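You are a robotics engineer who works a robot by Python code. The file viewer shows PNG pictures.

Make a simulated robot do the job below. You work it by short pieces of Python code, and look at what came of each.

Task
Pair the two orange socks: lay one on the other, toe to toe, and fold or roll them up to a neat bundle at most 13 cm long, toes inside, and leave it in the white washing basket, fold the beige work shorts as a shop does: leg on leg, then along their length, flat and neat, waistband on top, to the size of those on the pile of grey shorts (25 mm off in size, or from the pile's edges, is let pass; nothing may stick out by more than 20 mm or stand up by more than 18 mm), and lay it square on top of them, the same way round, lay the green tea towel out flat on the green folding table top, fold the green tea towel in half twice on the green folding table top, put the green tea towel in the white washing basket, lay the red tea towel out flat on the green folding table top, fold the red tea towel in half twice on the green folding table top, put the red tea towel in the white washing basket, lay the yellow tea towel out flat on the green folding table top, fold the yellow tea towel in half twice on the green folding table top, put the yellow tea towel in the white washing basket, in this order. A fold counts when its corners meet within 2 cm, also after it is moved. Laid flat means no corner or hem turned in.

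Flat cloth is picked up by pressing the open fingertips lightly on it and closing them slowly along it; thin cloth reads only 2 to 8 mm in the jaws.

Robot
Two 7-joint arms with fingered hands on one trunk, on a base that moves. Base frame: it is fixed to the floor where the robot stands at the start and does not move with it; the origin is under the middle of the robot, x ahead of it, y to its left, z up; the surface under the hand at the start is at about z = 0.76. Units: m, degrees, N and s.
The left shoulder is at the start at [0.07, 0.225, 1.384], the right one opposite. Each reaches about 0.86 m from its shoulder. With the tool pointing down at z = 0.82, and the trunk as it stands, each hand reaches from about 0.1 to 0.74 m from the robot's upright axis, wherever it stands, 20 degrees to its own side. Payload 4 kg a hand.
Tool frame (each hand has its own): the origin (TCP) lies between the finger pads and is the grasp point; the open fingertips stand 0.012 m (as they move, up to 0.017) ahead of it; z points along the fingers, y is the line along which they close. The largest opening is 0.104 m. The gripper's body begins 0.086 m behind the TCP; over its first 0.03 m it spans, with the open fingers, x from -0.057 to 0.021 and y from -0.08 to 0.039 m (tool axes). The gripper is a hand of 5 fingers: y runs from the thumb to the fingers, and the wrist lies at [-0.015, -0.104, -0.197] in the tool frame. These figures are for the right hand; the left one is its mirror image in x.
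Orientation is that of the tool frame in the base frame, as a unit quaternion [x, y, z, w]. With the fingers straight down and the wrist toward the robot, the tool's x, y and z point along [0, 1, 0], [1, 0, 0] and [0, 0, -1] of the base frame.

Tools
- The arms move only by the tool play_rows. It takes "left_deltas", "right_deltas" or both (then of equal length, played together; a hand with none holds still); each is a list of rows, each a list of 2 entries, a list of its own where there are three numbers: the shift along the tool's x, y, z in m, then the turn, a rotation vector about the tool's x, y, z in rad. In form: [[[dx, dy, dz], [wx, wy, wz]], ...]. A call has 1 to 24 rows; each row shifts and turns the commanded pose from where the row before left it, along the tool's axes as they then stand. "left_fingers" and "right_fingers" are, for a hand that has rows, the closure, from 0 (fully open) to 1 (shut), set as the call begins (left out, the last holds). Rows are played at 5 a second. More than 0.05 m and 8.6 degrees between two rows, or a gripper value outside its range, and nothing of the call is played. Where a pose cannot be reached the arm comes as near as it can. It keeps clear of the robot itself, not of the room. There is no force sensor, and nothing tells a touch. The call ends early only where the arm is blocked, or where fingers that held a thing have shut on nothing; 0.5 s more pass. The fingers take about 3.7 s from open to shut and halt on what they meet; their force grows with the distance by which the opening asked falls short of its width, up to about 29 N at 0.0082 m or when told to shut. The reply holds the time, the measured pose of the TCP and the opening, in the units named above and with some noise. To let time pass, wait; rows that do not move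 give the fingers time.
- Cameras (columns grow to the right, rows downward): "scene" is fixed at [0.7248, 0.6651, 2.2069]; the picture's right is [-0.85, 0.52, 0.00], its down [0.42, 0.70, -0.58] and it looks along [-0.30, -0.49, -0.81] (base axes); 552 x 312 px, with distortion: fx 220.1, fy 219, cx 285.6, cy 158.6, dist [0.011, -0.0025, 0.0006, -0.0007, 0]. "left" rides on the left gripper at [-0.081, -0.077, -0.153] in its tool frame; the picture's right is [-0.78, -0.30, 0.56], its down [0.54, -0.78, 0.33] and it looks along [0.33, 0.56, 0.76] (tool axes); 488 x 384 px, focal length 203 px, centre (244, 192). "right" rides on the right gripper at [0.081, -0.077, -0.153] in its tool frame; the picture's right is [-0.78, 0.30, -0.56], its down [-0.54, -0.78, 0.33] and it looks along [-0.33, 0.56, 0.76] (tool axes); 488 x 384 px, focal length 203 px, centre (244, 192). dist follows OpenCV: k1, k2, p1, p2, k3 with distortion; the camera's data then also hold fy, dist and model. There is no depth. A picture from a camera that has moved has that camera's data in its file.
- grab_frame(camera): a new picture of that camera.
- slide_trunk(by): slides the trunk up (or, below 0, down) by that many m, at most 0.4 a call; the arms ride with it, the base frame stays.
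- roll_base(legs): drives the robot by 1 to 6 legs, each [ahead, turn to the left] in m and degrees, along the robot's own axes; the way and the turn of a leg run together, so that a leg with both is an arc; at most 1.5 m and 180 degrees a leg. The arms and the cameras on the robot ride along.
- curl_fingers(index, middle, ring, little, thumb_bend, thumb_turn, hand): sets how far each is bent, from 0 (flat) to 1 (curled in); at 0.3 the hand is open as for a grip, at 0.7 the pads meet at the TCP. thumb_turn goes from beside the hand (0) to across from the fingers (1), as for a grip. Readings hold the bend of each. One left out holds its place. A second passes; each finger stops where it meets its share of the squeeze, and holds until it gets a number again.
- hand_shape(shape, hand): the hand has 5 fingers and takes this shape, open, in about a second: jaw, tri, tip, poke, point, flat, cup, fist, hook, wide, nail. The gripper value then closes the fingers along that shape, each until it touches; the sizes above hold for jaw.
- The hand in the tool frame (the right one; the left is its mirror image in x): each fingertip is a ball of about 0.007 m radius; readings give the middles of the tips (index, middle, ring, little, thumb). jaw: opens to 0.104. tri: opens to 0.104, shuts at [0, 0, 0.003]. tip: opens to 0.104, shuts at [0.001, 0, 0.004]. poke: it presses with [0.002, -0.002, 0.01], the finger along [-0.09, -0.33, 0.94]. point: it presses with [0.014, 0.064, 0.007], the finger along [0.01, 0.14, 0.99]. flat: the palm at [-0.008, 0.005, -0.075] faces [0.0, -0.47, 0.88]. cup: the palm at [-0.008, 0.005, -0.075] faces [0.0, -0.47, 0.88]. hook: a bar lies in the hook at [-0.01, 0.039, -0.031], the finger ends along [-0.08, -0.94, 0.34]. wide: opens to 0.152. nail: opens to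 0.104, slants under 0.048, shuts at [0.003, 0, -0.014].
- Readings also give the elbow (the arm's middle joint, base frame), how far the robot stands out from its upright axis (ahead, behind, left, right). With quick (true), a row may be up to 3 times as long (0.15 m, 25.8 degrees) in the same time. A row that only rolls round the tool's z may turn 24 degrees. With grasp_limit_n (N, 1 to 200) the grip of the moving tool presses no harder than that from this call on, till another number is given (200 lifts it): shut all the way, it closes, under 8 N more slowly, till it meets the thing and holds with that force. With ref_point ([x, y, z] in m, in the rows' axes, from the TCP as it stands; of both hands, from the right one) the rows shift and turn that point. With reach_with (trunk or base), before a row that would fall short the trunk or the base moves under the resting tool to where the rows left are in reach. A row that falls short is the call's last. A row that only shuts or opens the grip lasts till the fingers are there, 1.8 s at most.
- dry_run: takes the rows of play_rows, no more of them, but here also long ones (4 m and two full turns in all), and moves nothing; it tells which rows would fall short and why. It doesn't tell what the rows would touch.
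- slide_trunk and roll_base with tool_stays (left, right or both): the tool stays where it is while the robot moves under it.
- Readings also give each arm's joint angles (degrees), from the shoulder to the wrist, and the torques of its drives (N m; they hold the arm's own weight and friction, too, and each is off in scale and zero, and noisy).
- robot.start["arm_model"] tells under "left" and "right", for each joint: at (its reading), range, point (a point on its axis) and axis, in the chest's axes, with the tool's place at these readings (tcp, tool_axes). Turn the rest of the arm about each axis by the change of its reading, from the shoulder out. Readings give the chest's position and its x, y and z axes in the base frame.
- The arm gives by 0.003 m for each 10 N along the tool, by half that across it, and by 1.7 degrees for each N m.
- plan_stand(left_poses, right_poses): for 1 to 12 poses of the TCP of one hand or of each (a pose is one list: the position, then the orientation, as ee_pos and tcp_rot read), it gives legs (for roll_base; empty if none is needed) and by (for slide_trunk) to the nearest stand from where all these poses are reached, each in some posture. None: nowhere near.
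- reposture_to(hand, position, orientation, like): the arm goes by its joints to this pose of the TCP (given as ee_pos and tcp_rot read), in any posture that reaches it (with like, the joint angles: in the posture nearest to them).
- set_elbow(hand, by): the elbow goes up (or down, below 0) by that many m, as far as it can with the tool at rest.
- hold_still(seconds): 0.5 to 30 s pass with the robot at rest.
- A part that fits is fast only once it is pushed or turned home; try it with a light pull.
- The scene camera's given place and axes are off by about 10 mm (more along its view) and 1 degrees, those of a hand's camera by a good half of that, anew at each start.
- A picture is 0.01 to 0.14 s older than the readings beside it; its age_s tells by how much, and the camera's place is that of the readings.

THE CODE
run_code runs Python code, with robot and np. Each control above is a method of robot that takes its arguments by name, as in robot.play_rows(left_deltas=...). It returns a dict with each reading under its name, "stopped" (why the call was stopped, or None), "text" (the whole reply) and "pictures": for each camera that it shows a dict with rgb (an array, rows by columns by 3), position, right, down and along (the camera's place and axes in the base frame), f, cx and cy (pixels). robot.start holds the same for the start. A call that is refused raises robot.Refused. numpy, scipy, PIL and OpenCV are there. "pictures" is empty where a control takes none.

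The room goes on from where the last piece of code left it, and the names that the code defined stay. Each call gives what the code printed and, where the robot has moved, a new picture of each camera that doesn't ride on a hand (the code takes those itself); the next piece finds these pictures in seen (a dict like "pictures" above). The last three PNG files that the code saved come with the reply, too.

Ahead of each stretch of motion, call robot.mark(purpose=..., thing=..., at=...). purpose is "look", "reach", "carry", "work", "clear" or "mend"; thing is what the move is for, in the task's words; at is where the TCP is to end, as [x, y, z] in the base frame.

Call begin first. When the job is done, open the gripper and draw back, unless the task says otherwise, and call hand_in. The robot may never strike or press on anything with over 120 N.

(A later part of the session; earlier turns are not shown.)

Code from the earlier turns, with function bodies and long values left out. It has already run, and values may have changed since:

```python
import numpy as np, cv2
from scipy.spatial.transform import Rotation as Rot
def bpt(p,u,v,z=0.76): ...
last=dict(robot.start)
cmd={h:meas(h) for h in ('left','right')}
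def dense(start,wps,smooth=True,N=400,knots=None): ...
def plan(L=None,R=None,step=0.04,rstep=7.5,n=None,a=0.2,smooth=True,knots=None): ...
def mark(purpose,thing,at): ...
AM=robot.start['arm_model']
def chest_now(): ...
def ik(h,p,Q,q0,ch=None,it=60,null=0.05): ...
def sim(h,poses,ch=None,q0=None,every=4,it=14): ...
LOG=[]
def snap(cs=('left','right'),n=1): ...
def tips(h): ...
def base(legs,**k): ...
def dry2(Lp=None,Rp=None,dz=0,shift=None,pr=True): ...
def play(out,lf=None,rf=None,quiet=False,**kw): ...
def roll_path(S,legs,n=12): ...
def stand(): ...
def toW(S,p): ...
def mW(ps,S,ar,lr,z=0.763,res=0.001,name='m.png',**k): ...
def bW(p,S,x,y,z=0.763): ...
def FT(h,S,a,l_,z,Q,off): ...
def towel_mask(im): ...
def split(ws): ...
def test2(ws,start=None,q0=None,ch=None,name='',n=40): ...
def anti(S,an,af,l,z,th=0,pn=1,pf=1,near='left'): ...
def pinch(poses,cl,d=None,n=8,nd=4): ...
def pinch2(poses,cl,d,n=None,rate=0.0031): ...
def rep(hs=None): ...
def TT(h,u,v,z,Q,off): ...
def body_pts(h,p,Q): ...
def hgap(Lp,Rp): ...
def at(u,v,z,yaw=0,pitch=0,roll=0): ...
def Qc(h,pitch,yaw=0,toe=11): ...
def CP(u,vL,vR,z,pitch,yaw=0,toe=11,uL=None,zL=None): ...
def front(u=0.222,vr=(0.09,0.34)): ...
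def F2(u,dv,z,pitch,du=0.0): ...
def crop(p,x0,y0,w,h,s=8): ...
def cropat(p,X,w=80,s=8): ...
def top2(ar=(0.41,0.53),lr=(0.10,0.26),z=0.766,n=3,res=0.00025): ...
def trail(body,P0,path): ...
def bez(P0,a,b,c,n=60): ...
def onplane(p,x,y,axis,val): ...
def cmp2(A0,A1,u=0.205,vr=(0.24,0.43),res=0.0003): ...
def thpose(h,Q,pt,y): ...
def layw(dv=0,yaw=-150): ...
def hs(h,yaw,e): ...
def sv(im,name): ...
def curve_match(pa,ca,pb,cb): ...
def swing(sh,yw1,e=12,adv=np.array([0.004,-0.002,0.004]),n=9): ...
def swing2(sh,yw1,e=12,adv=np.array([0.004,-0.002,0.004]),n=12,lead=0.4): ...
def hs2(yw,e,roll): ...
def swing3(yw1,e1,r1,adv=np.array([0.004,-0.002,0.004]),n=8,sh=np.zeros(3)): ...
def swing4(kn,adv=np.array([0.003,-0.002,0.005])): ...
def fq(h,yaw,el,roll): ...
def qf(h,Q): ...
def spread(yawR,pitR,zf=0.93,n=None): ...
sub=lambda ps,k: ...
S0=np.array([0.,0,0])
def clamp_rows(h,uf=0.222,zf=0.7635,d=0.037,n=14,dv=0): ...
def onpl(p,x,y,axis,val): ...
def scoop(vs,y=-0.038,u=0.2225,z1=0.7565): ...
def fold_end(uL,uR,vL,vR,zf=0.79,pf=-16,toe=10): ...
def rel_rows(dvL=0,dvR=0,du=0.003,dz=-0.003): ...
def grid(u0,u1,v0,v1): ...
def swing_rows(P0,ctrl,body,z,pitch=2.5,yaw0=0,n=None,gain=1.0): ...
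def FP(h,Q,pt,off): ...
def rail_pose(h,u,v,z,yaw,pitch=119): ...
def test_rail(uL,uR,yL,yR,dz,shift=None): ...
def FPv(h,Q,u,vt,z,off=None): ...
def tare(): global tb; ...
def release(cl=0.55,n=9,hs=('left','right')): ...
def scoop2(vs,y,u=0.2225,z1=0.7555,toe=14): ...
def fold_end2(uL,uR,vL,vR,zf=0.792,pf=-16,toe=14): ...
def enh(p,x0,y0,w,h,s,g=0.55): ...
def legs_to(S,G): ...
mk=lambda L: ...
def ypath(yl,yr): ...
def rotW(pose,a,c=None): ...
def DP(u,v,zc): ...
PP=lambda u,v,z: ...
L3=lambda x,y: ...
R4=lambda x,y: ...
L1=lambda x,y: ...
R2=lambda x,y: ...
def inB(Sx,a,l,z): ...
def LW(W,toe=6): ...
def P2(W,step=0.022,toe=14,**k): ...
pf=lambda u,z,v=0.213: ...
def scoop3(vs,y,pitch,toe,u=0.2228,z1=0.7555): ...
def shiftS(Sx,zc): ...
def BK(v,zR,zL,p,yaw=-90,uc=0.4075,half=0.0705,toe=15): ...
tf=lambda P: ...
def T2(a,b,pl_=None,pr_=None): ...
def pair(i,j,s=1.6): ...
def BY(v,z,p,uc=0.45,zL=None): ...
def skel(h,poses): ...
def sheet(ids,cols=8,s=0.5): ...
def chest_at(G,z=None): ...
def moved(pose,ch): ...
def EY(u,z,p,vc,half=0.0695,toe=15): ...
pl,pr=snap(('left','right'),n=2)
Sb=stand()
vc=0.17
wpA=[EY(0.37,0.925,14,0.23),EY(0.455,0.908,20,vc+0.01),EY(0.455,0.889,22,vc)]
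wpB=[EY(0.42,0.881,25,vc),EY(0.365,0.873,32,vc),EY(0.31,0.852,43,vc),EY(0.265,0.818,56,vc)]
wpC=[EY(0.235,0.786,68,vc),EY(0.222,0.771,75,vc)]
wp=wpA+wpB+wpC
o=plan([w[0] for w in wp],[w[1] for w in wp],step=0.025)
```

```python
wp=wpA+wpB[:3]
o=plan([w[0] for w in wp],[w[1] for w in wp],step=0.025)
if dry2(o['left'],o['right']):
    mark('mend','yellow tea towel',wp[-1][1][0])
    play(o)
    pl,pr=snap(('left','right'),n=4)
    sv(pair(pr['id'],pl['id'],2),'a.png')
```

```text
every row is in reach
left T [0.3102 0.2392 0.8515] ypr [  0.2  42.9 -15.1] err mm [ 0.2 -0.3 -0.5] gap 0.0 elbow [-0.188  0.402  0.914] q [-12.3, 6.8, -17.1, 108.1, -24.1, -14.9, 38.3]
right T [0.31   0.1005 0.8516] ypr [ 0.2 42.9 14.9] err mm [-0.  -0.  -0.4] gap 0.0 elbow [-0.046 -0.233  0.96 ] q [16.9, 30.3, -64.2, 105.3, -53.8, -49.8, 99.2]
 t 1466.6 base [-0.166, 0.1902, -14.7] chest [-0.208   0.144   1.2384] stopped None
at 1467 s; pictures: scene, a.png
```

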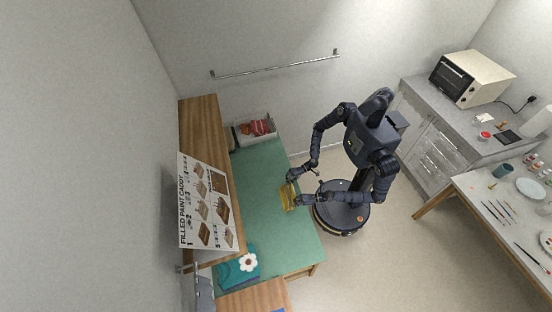

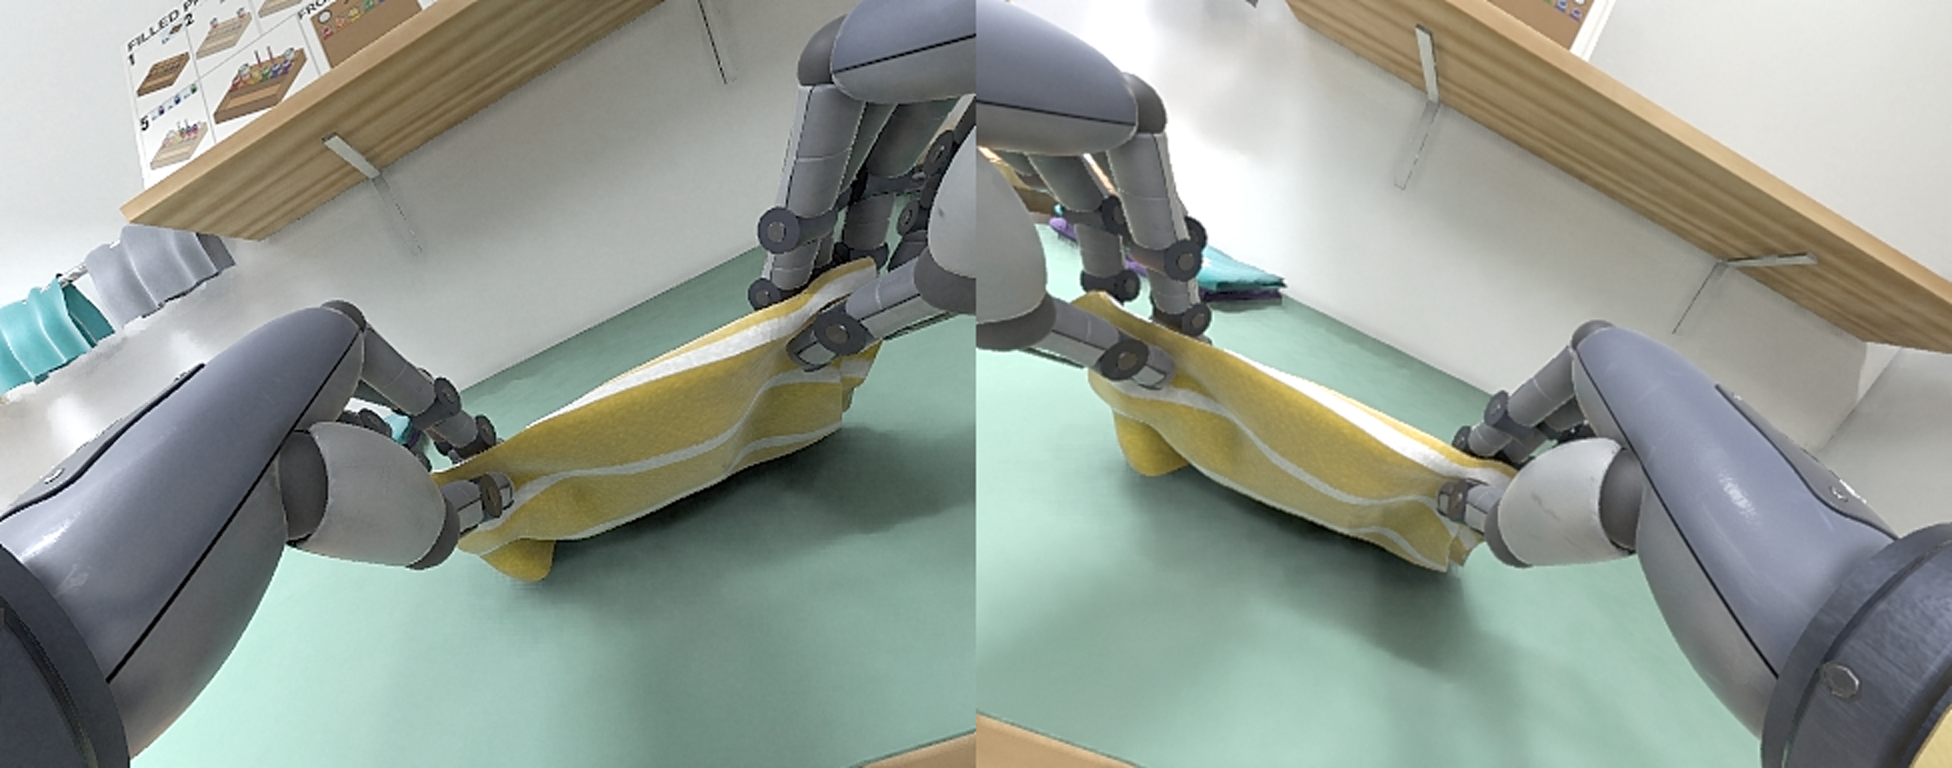

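```python
wp=[EY(0.265,0.822,56,vc),EY(0.234,0.789,68,vc),EY(0.2205,0.772,74,vc)]
o=plan([w[0] for w in wp],[w[1] for w in wp],step=0.014,rstep=4)
print(len(o['left']))
if dry2(o['left'],o['right']):
    mark('mend','yellow tea towel',wp[-1][1][0])
    play(o)
    pl,pr=snap(('left','right'),n=4)
    sv(pair(pr['id'],pl['id'],2),'a.png')
    print(tips('left').round(4),tips('right').round(4))
```

```text
12
   every row is in reach
left T [0.2204 0.2393 0.7726] ypr [  0.2  74.  -15. ] err mm [-0.1 -0.2  0.6] gap 0.0 elbow [-0.224  0.345  0.921] q [-18.8, -3.7, -6.6, 72.4, -10.5, 57.2, 7.6]
right T [0.2203 0.1005 0.7735] ypr [ 0.  74.2 15.2] err mm [-0.2  0.   1.5] gap 0.0 elbow [-0.084 -0.179  0.928] q [9.3, 20.6, -77.5, 69.4, -112.6, -78.1, 143.4]
 t 1469.5 base [-0.166, 0.1902, -14.7] chest [-0.2083  0.144   1.2386] stopped None
[[0.2227 0.2323 0.7742]
 [0.2264 0.2442 0.7741]
 [0.2278 0.2658 0.7707]
 [0.2313 0.2836 0.8109]
 [0.2189 0.2371 0.7608]] [[0.2234 0.1079 0.7759]
 [0.2292 0.0908 0.7743]
 [0.2286 0.0733 0.7714]
 [0.2207 0.0556 0.7756]
 [0.2204 0.1013 0.7614]]
at 1469 s; pictures: scene, a.png
```

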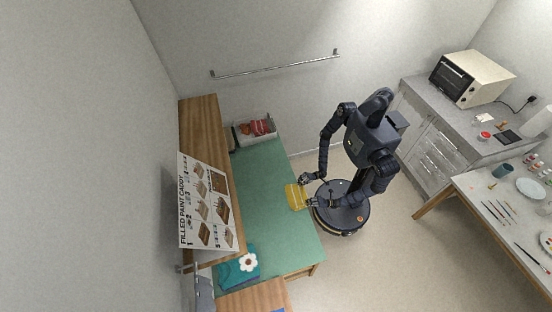

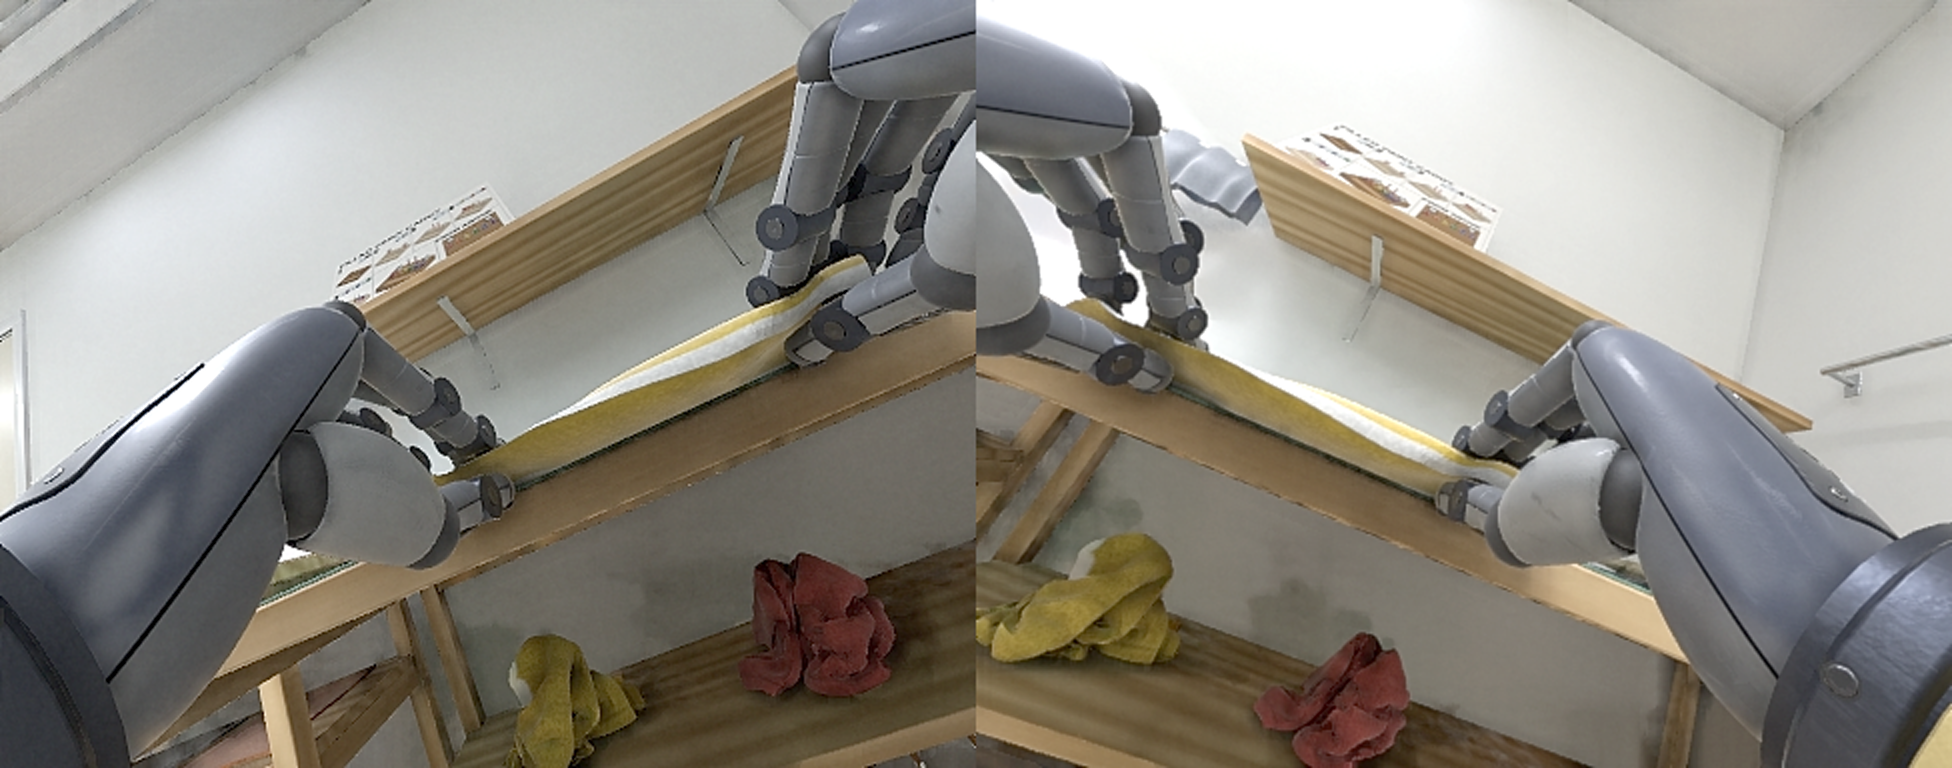

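```python
o={h:[(cmd[h][0]+cmd[h][1][:,1]*0.0017*min(i,8)+np.array([-0.0003*i,0,0]),cmd[h][1]) for i in range(1,9)] for h in cmd}
mark('clear','yellow tea towel',[0.165,0.10,0.79])
if dry2(o['left'],o['right']):
    play(o,lf=0.55,rf=0.55,quiet=True)
    print(tips('left').round(4),tips('right').round(4))
    a,b=EY(0.168,0.792,72,vc),EY(0.175,0.86,48,vc+0.01,half=0.075)
    L=[a[0],b[0],(np.array([0.26,0.285,0.915]),Qc('left',20,-10,15)),(np.array([0.36,0.31,0.925]),Qc('left',5,-24,15))]
    R=[a[1],b[1],(np.array([0.225,0.125,0.915]),Qc('right',20,-10,15)),(np.array([0.286,0.15,0.925]),Qc('right',3,-24,15))]
    o=plan(L,R,step=0.03,rstep=7)
    print(len(o['left']),min(hgap([l],[r_]) for l,r_ in zip(o['left'],o['right'])) if False else '')
    if dry2(o['left'],o['right']):
        play(o)
        pl,pr=snap(('left','right'),n=4)
        sv(pair(pr['id'],pl['id'],2),'a.png')
        mW([pl,pr],S0,(0.17,0.38),(0.03,0.31),z=0.767,res=0.0004)
```

```text
every row is in reach
[[0.232  0.233  0.8136]
 [0.2366 0.2492 0.8139]
 [0.2364 0.2658 0.8128]
 [0.2303 0.2836 0.8166]
 [0.2148 0.2391 0.7535]] [[0.2314 0.1076 0.8141]
 [0.2355 0.0908 0.8138]
 [0.2366 0.0753 0.8131]
 [0.2281 0.0557 0.8174]
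 [0.215  0.1012 0.7535]]
18 
   every row is in reach
left T [0.3602 0.3095 0.9247] ypr [-23.8   5.  -15.2] err mm [ 0.2 -0.5 -0.3] gap 0.048 elbow [0.006 0.496 0.969] q [24.3, 23.4, -12.4, 100.7, 46.7, -77.0, 1.0]
right T [0.2852 0.1501 0.9255] ypr [-23.9   3.2  14.9] err mm [-0.8  0.1  0.5] gap 0.0472 elbow [-0.005 -0.069  0.937] q [21.4, 0.3, -44.6, 112.7, -17.5, -99.6, 67.3]
 t 1475.5 base [-0.166, 0.1902, -14.7] chest [-0.2082  0.144   1.2387] stopped None
at 1475 s; pictures: scene, a.png, m.png
```

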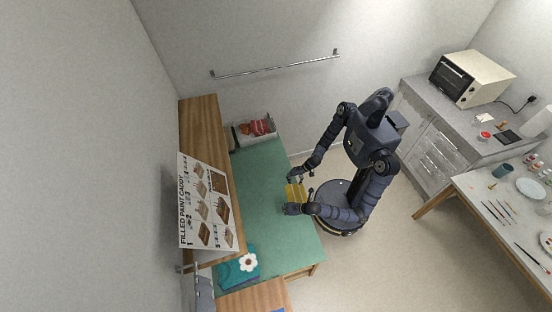

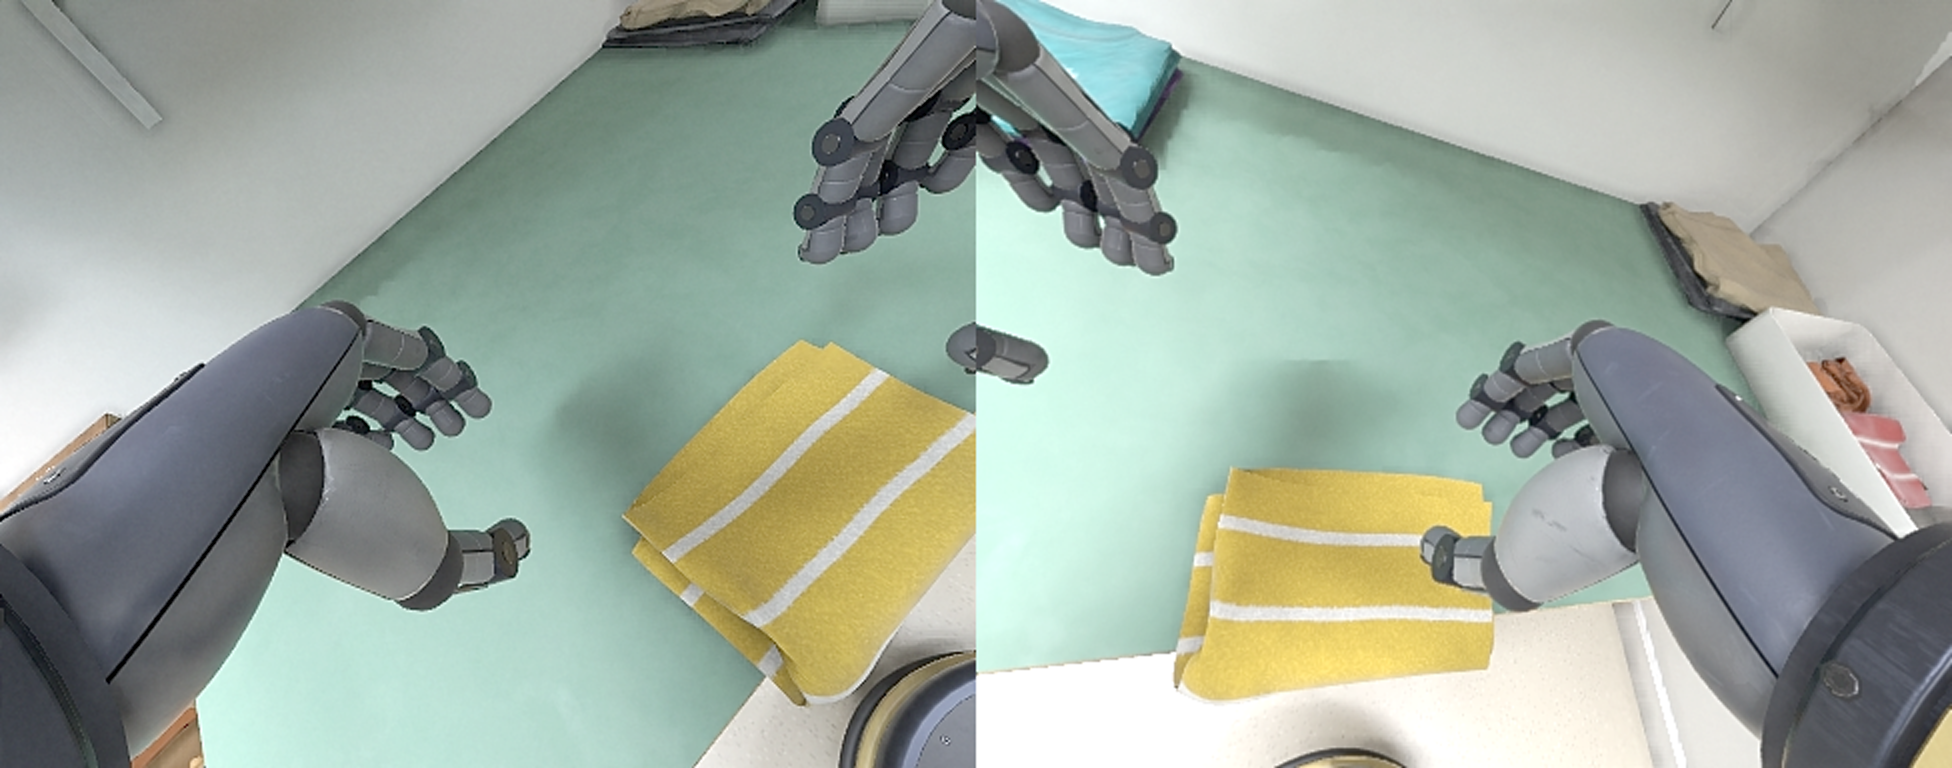

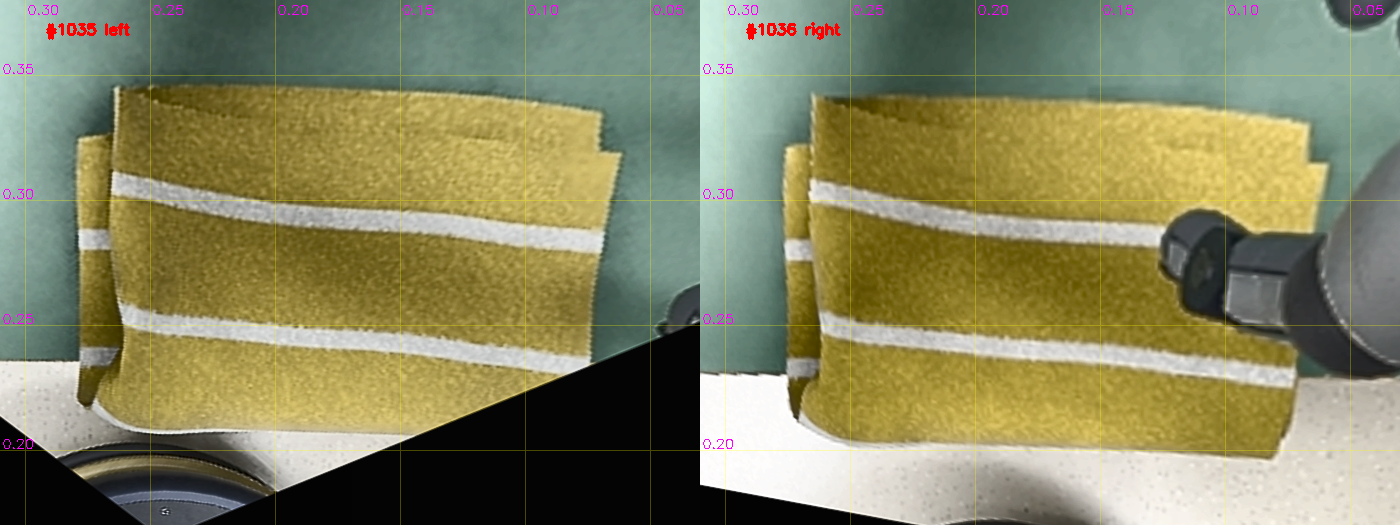

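```python
pl,pr=snap(('left','right'),n=16)
sv(np.hstack([crop(pl,375,160,80,70,s=9),crop(pr,210,225,70,70,s=9)]),'a.png')
sv(np.hstack([crop(pl,300,230,70,80,s=9),crop(pr,95,222,80,80,s=9)]),'b.png')
print(pl['id'],pr['id'])
```

```text
1037 1038
at 1475 s; pictures: a.png, b.png
```

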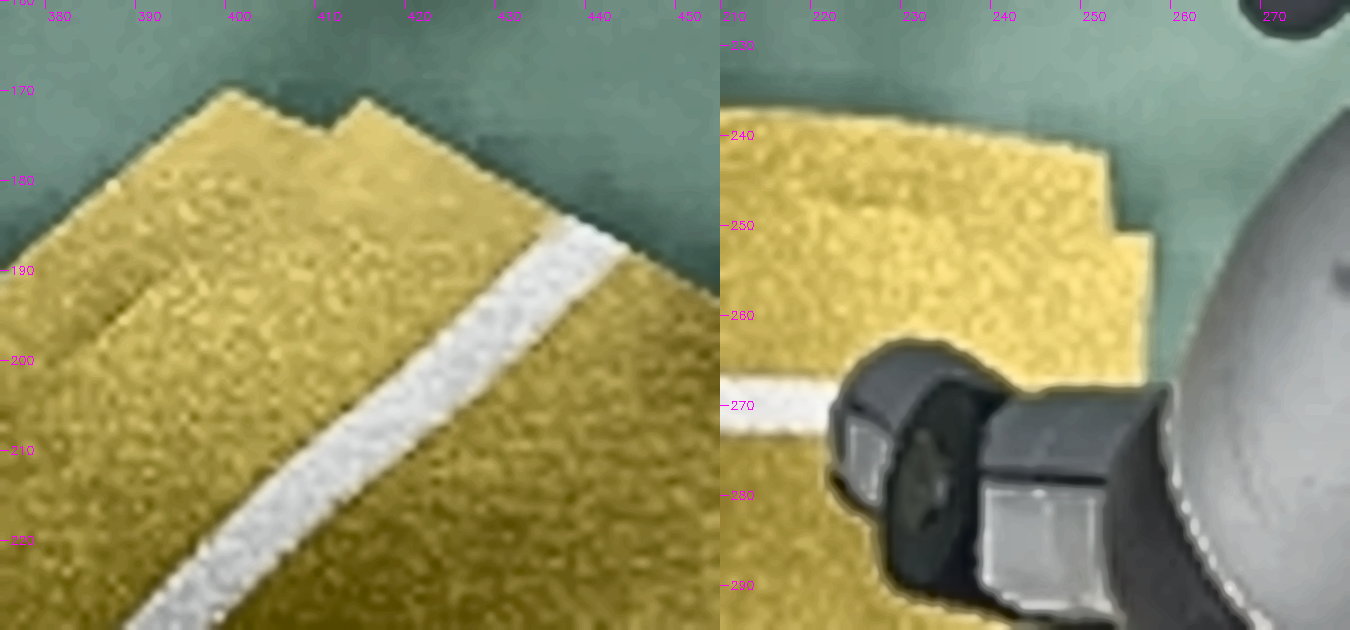

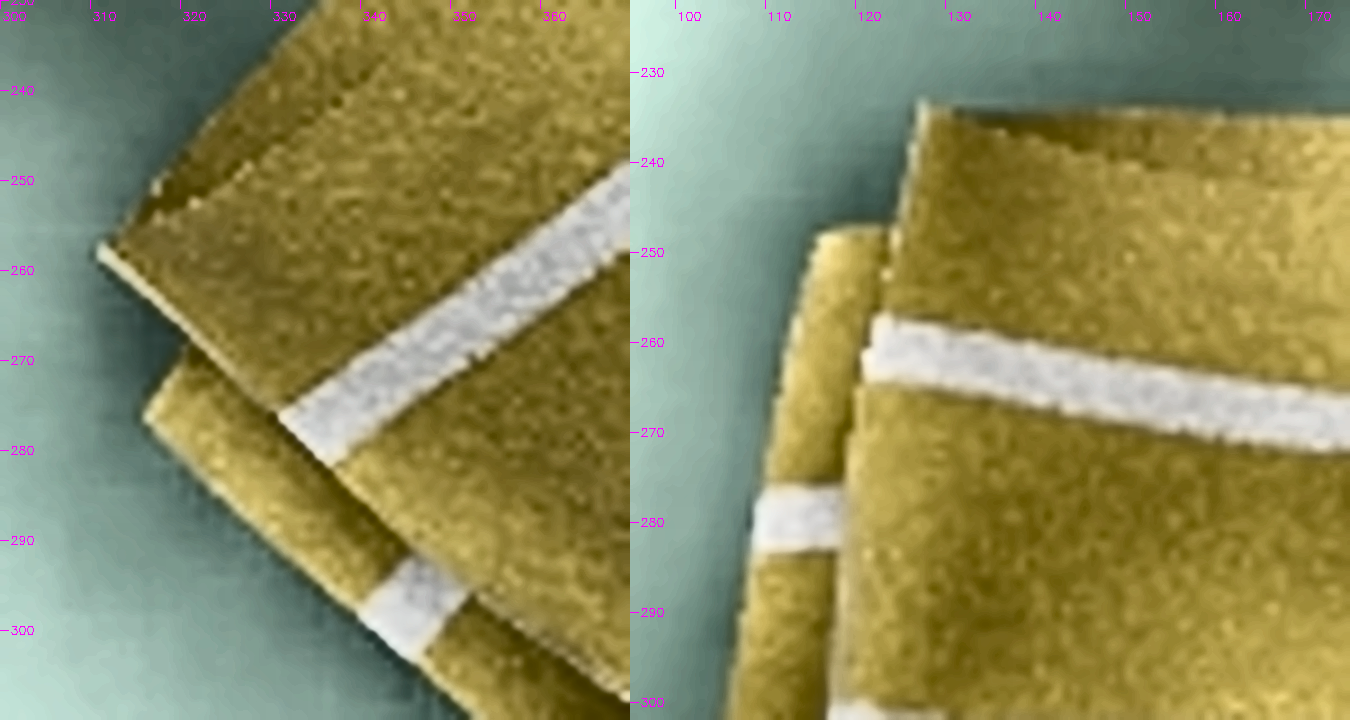

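```python
for name,a,b in [('L1 tip',(415.5,171),(258,251)),('L2 tip',(400.5,170),(252.5,242)),('notch',(411.5,175),(253.7,251)),('upper tail',(311,258),(127.5,233.5)),('lower tail',(316,276),(116,248)),('up stripe end',(331.5,276.5),(122.5,257.5)),('low stripe end',(340.5,297.5),(109.5,276.5))]:
    print(name,T2(a,b))
mW([LOG[992],LOG[993],LOG[994]],S0,(0.17,0.38),(0.16,0.43),z=0.767,res=0.0005)
sv(pair(992,993,2),'a.png'); sv(pair(986,987,2),'b.png')
```

```text
L1 tip (array([0.3201, 0.0507, 0.7519]), array([0.0012, 0.0012]))
L2 tip (array([0.3368, 0.0596, 0.7526]), array([0.0013, 0.0013]))
notch (array([0.3211, 0.0579, 0.7489]), array([0.0013, 0.0013]))
upper tail (array([0.3435, 0.2645, 0.7678]), array([0.0015, 0.0015]))
lower tail (array([0.326 , 0.2775, 0.7546]), array([0.0013, 0.0013]))
up stripe end (array([0.3094, 0.2652, 0.7671]), array([0.0014, 0.0014]))
low stripe end (array([0.2873, 0.2771, 0.7591]), array([0.0018, 0.0018]))
at 1475 s; pictures: m.png, a.png, b.png
```

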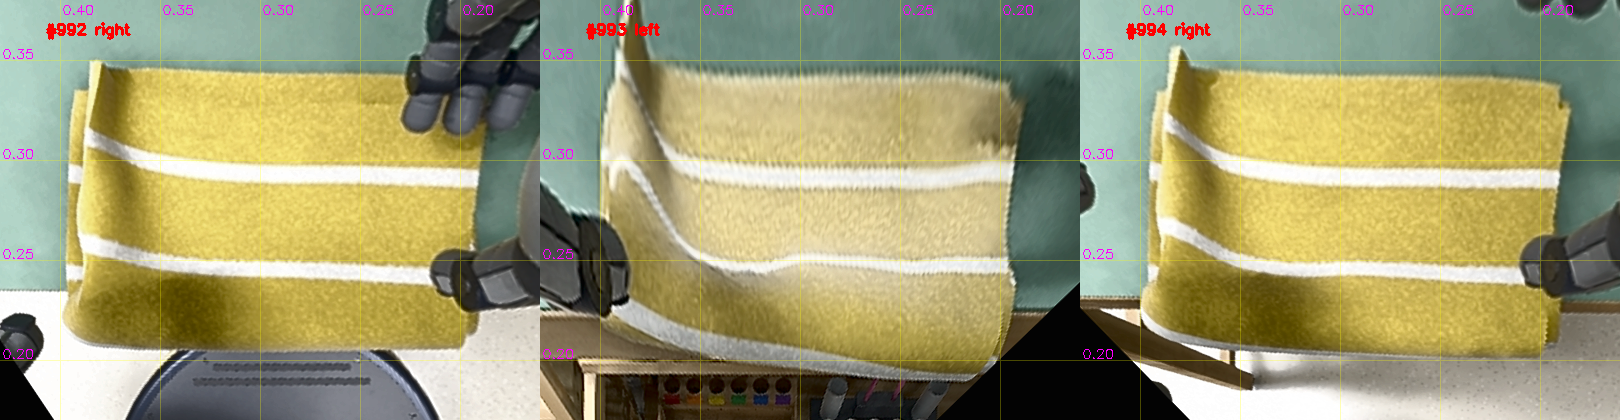

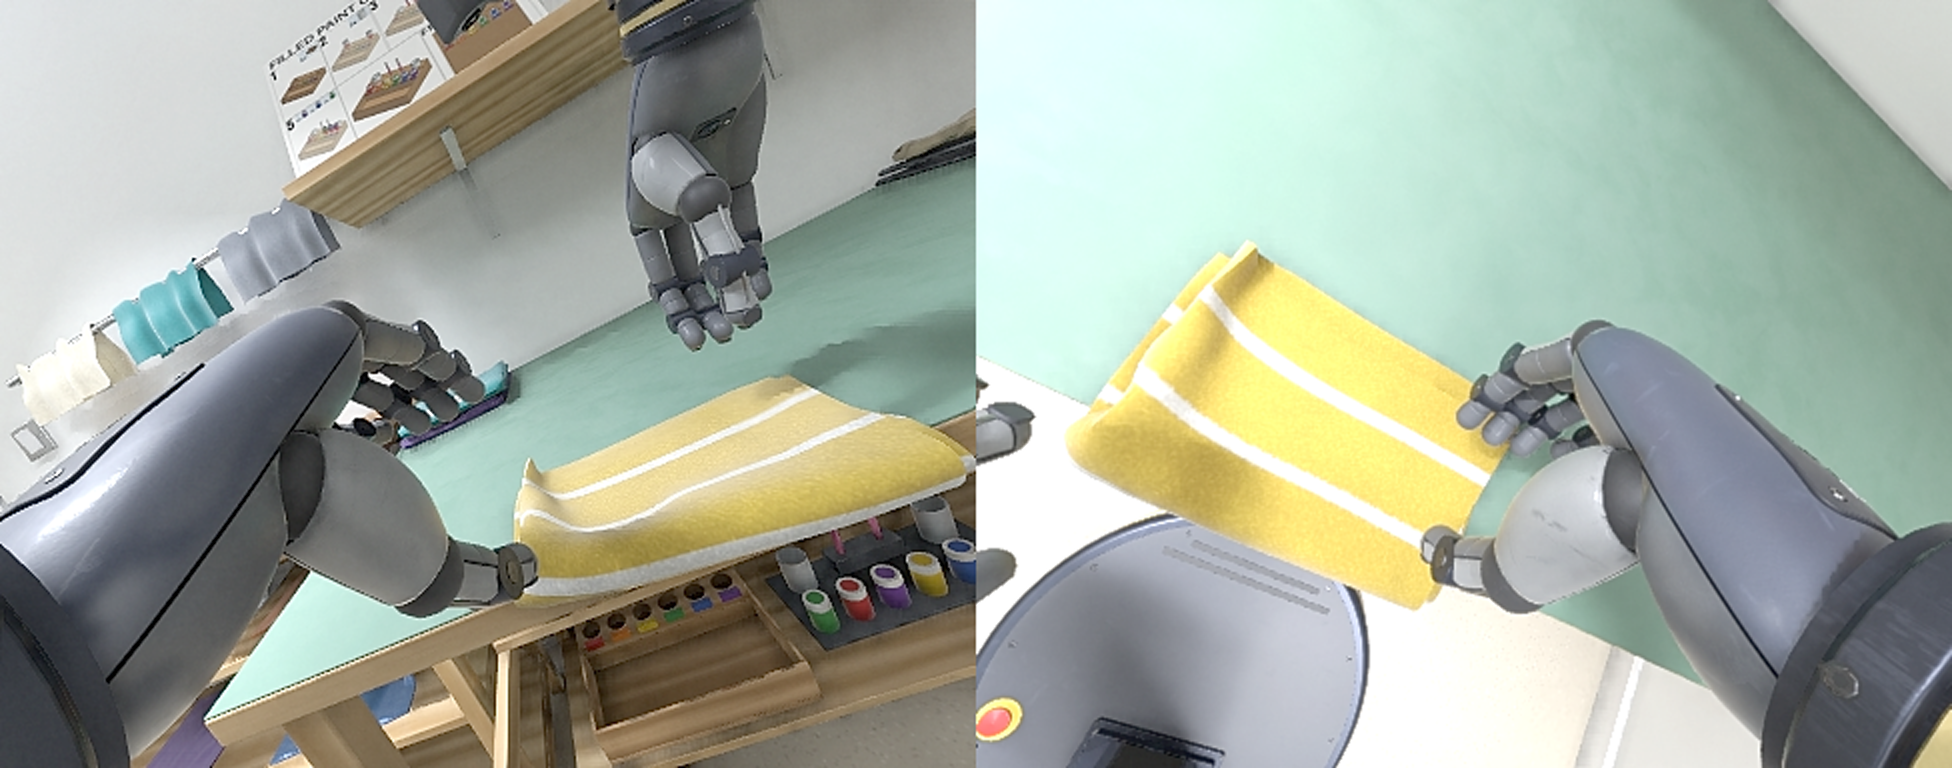

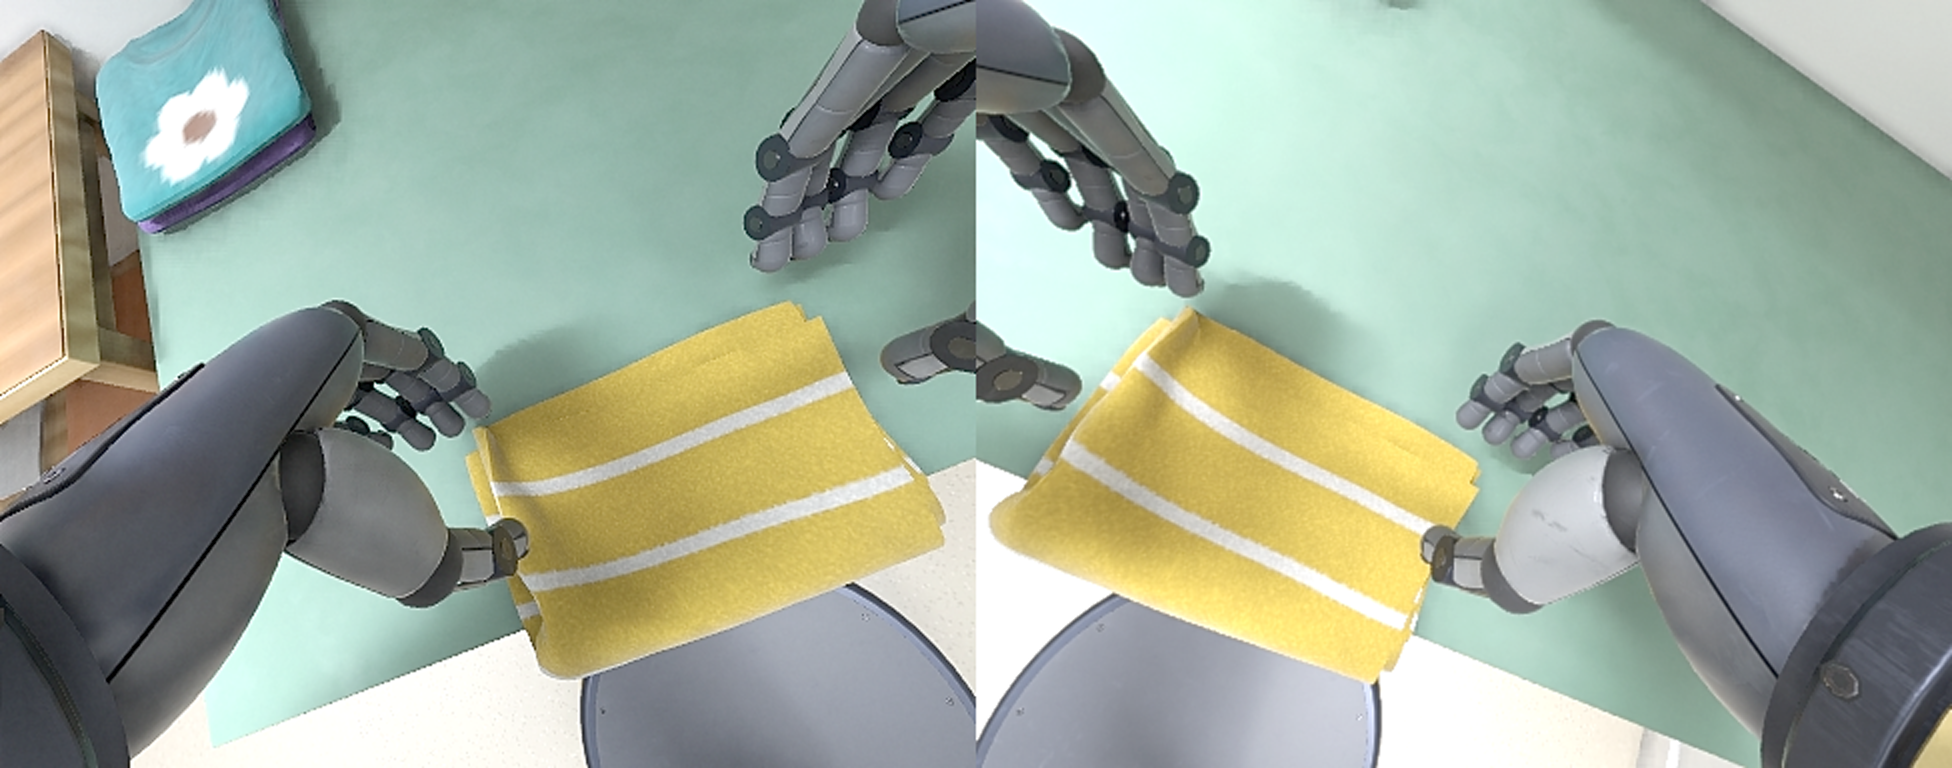

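```python
S_EDGE=stand().copy()
mark('mend','red tea towel',[0.305,-0.46,0.925])
r=base([[0.34,-62.0]])
pl,pr=snap(('left','right'),n=8)
sv(pair(pr['id'],pl['id'],2),'a.png')
mW([pl,pr],S0,(0.25,0.58),(-0.68,-0.40),z=0.78,res=0.0004)
```

```text
left T [ 0.4875 -0.4436  0.9245] ypr [-85.8   5.  -14.8] err mm [0. 0. 0.] gap 0.048 elbow [ 0.483 -0.044  0.97 ] q [24.4, 23.6, -12.5, 100.8, 46.7, -77.0, 0.6]
right T [ 0.3118 -0.4545  0.9252] ypr [-85.4   3.2  15. ] err mm [0. 0. 0.] gap 0.0472 elbow [-0.02  -0.303  0.937] q [21.4, 0.3, -44.5, 112.6, -17.5, -99.5, 67.2]
 t 1479.0 base [0.0622, -0.0391, -76.1] chest [ 0.0711 -0.0235  1.2387] stopped None
base T [ 0.0699 -0.0225] -61.8
at 1479 s; pictures: scene, a.png, m.png
```

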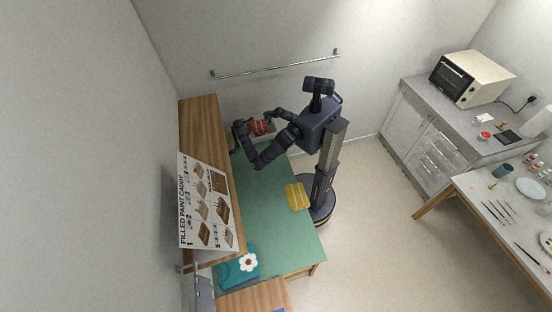

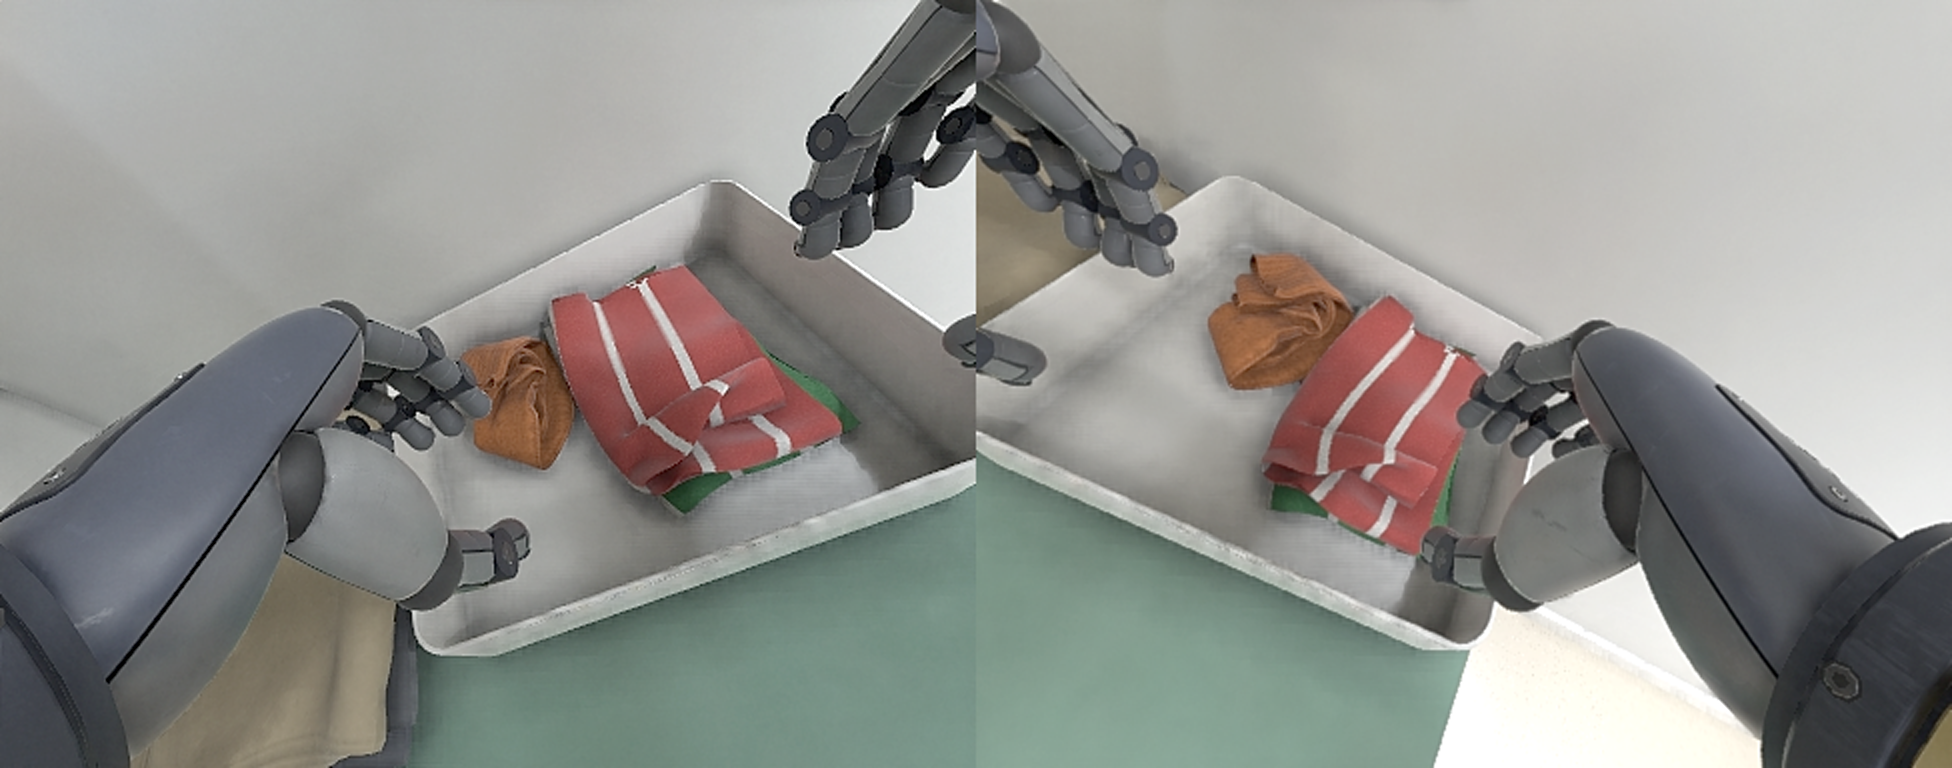

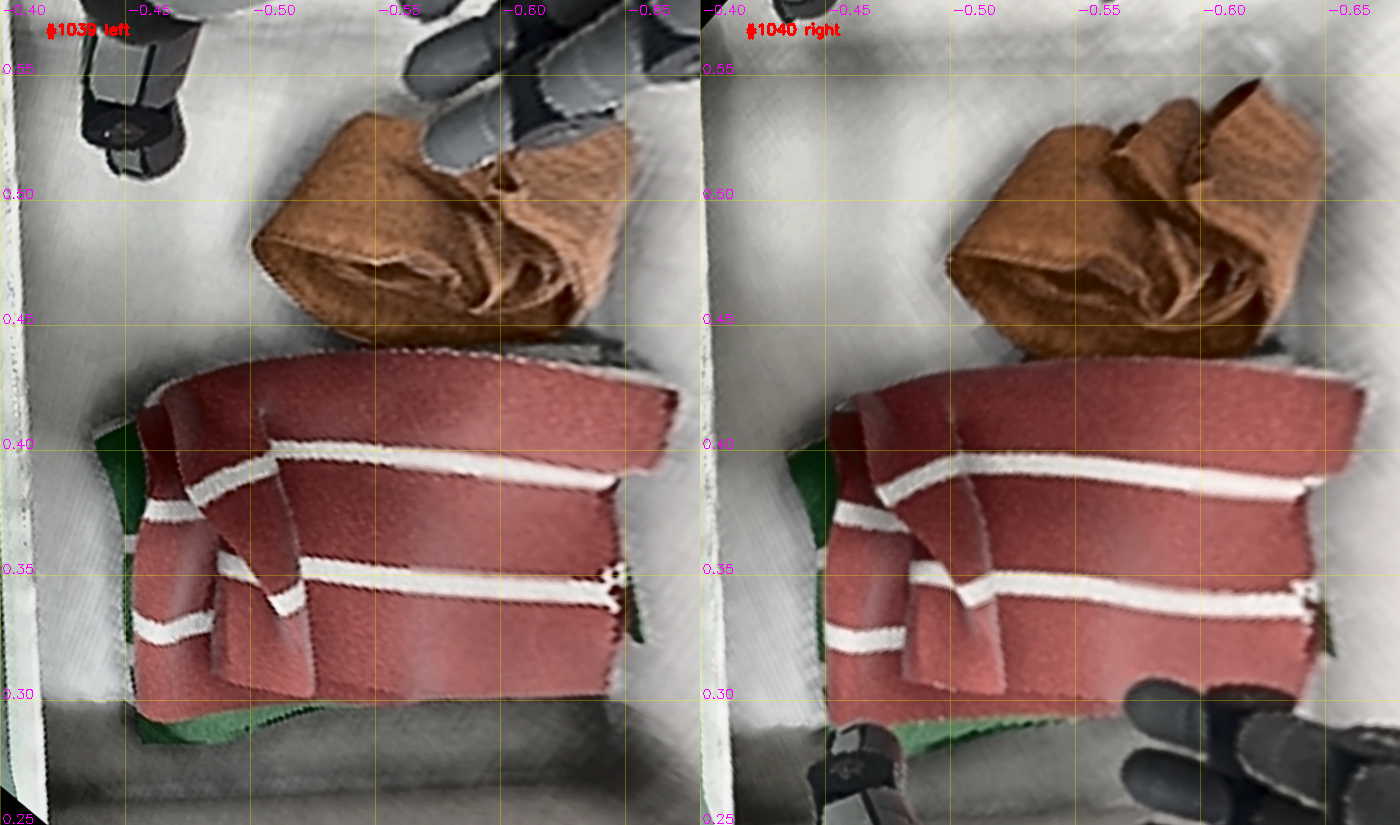

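```python
pl,pr=snap(('left','right'),n=16)
sv(crop(pl,305,165,130,100,s=10),'a.png')
sv(crop(pr,135,200,115,85,s=11),'b.png')
sv(np.hstack([crop(pl,225,160,75,80,s=9),crop(pr,110,120,85,80,s=9)]),'c.png')
print(pl['id'],pr['id'])
```

```text
1041 1042
at 1479 s; pictures: a.png, b.png, c.png
```

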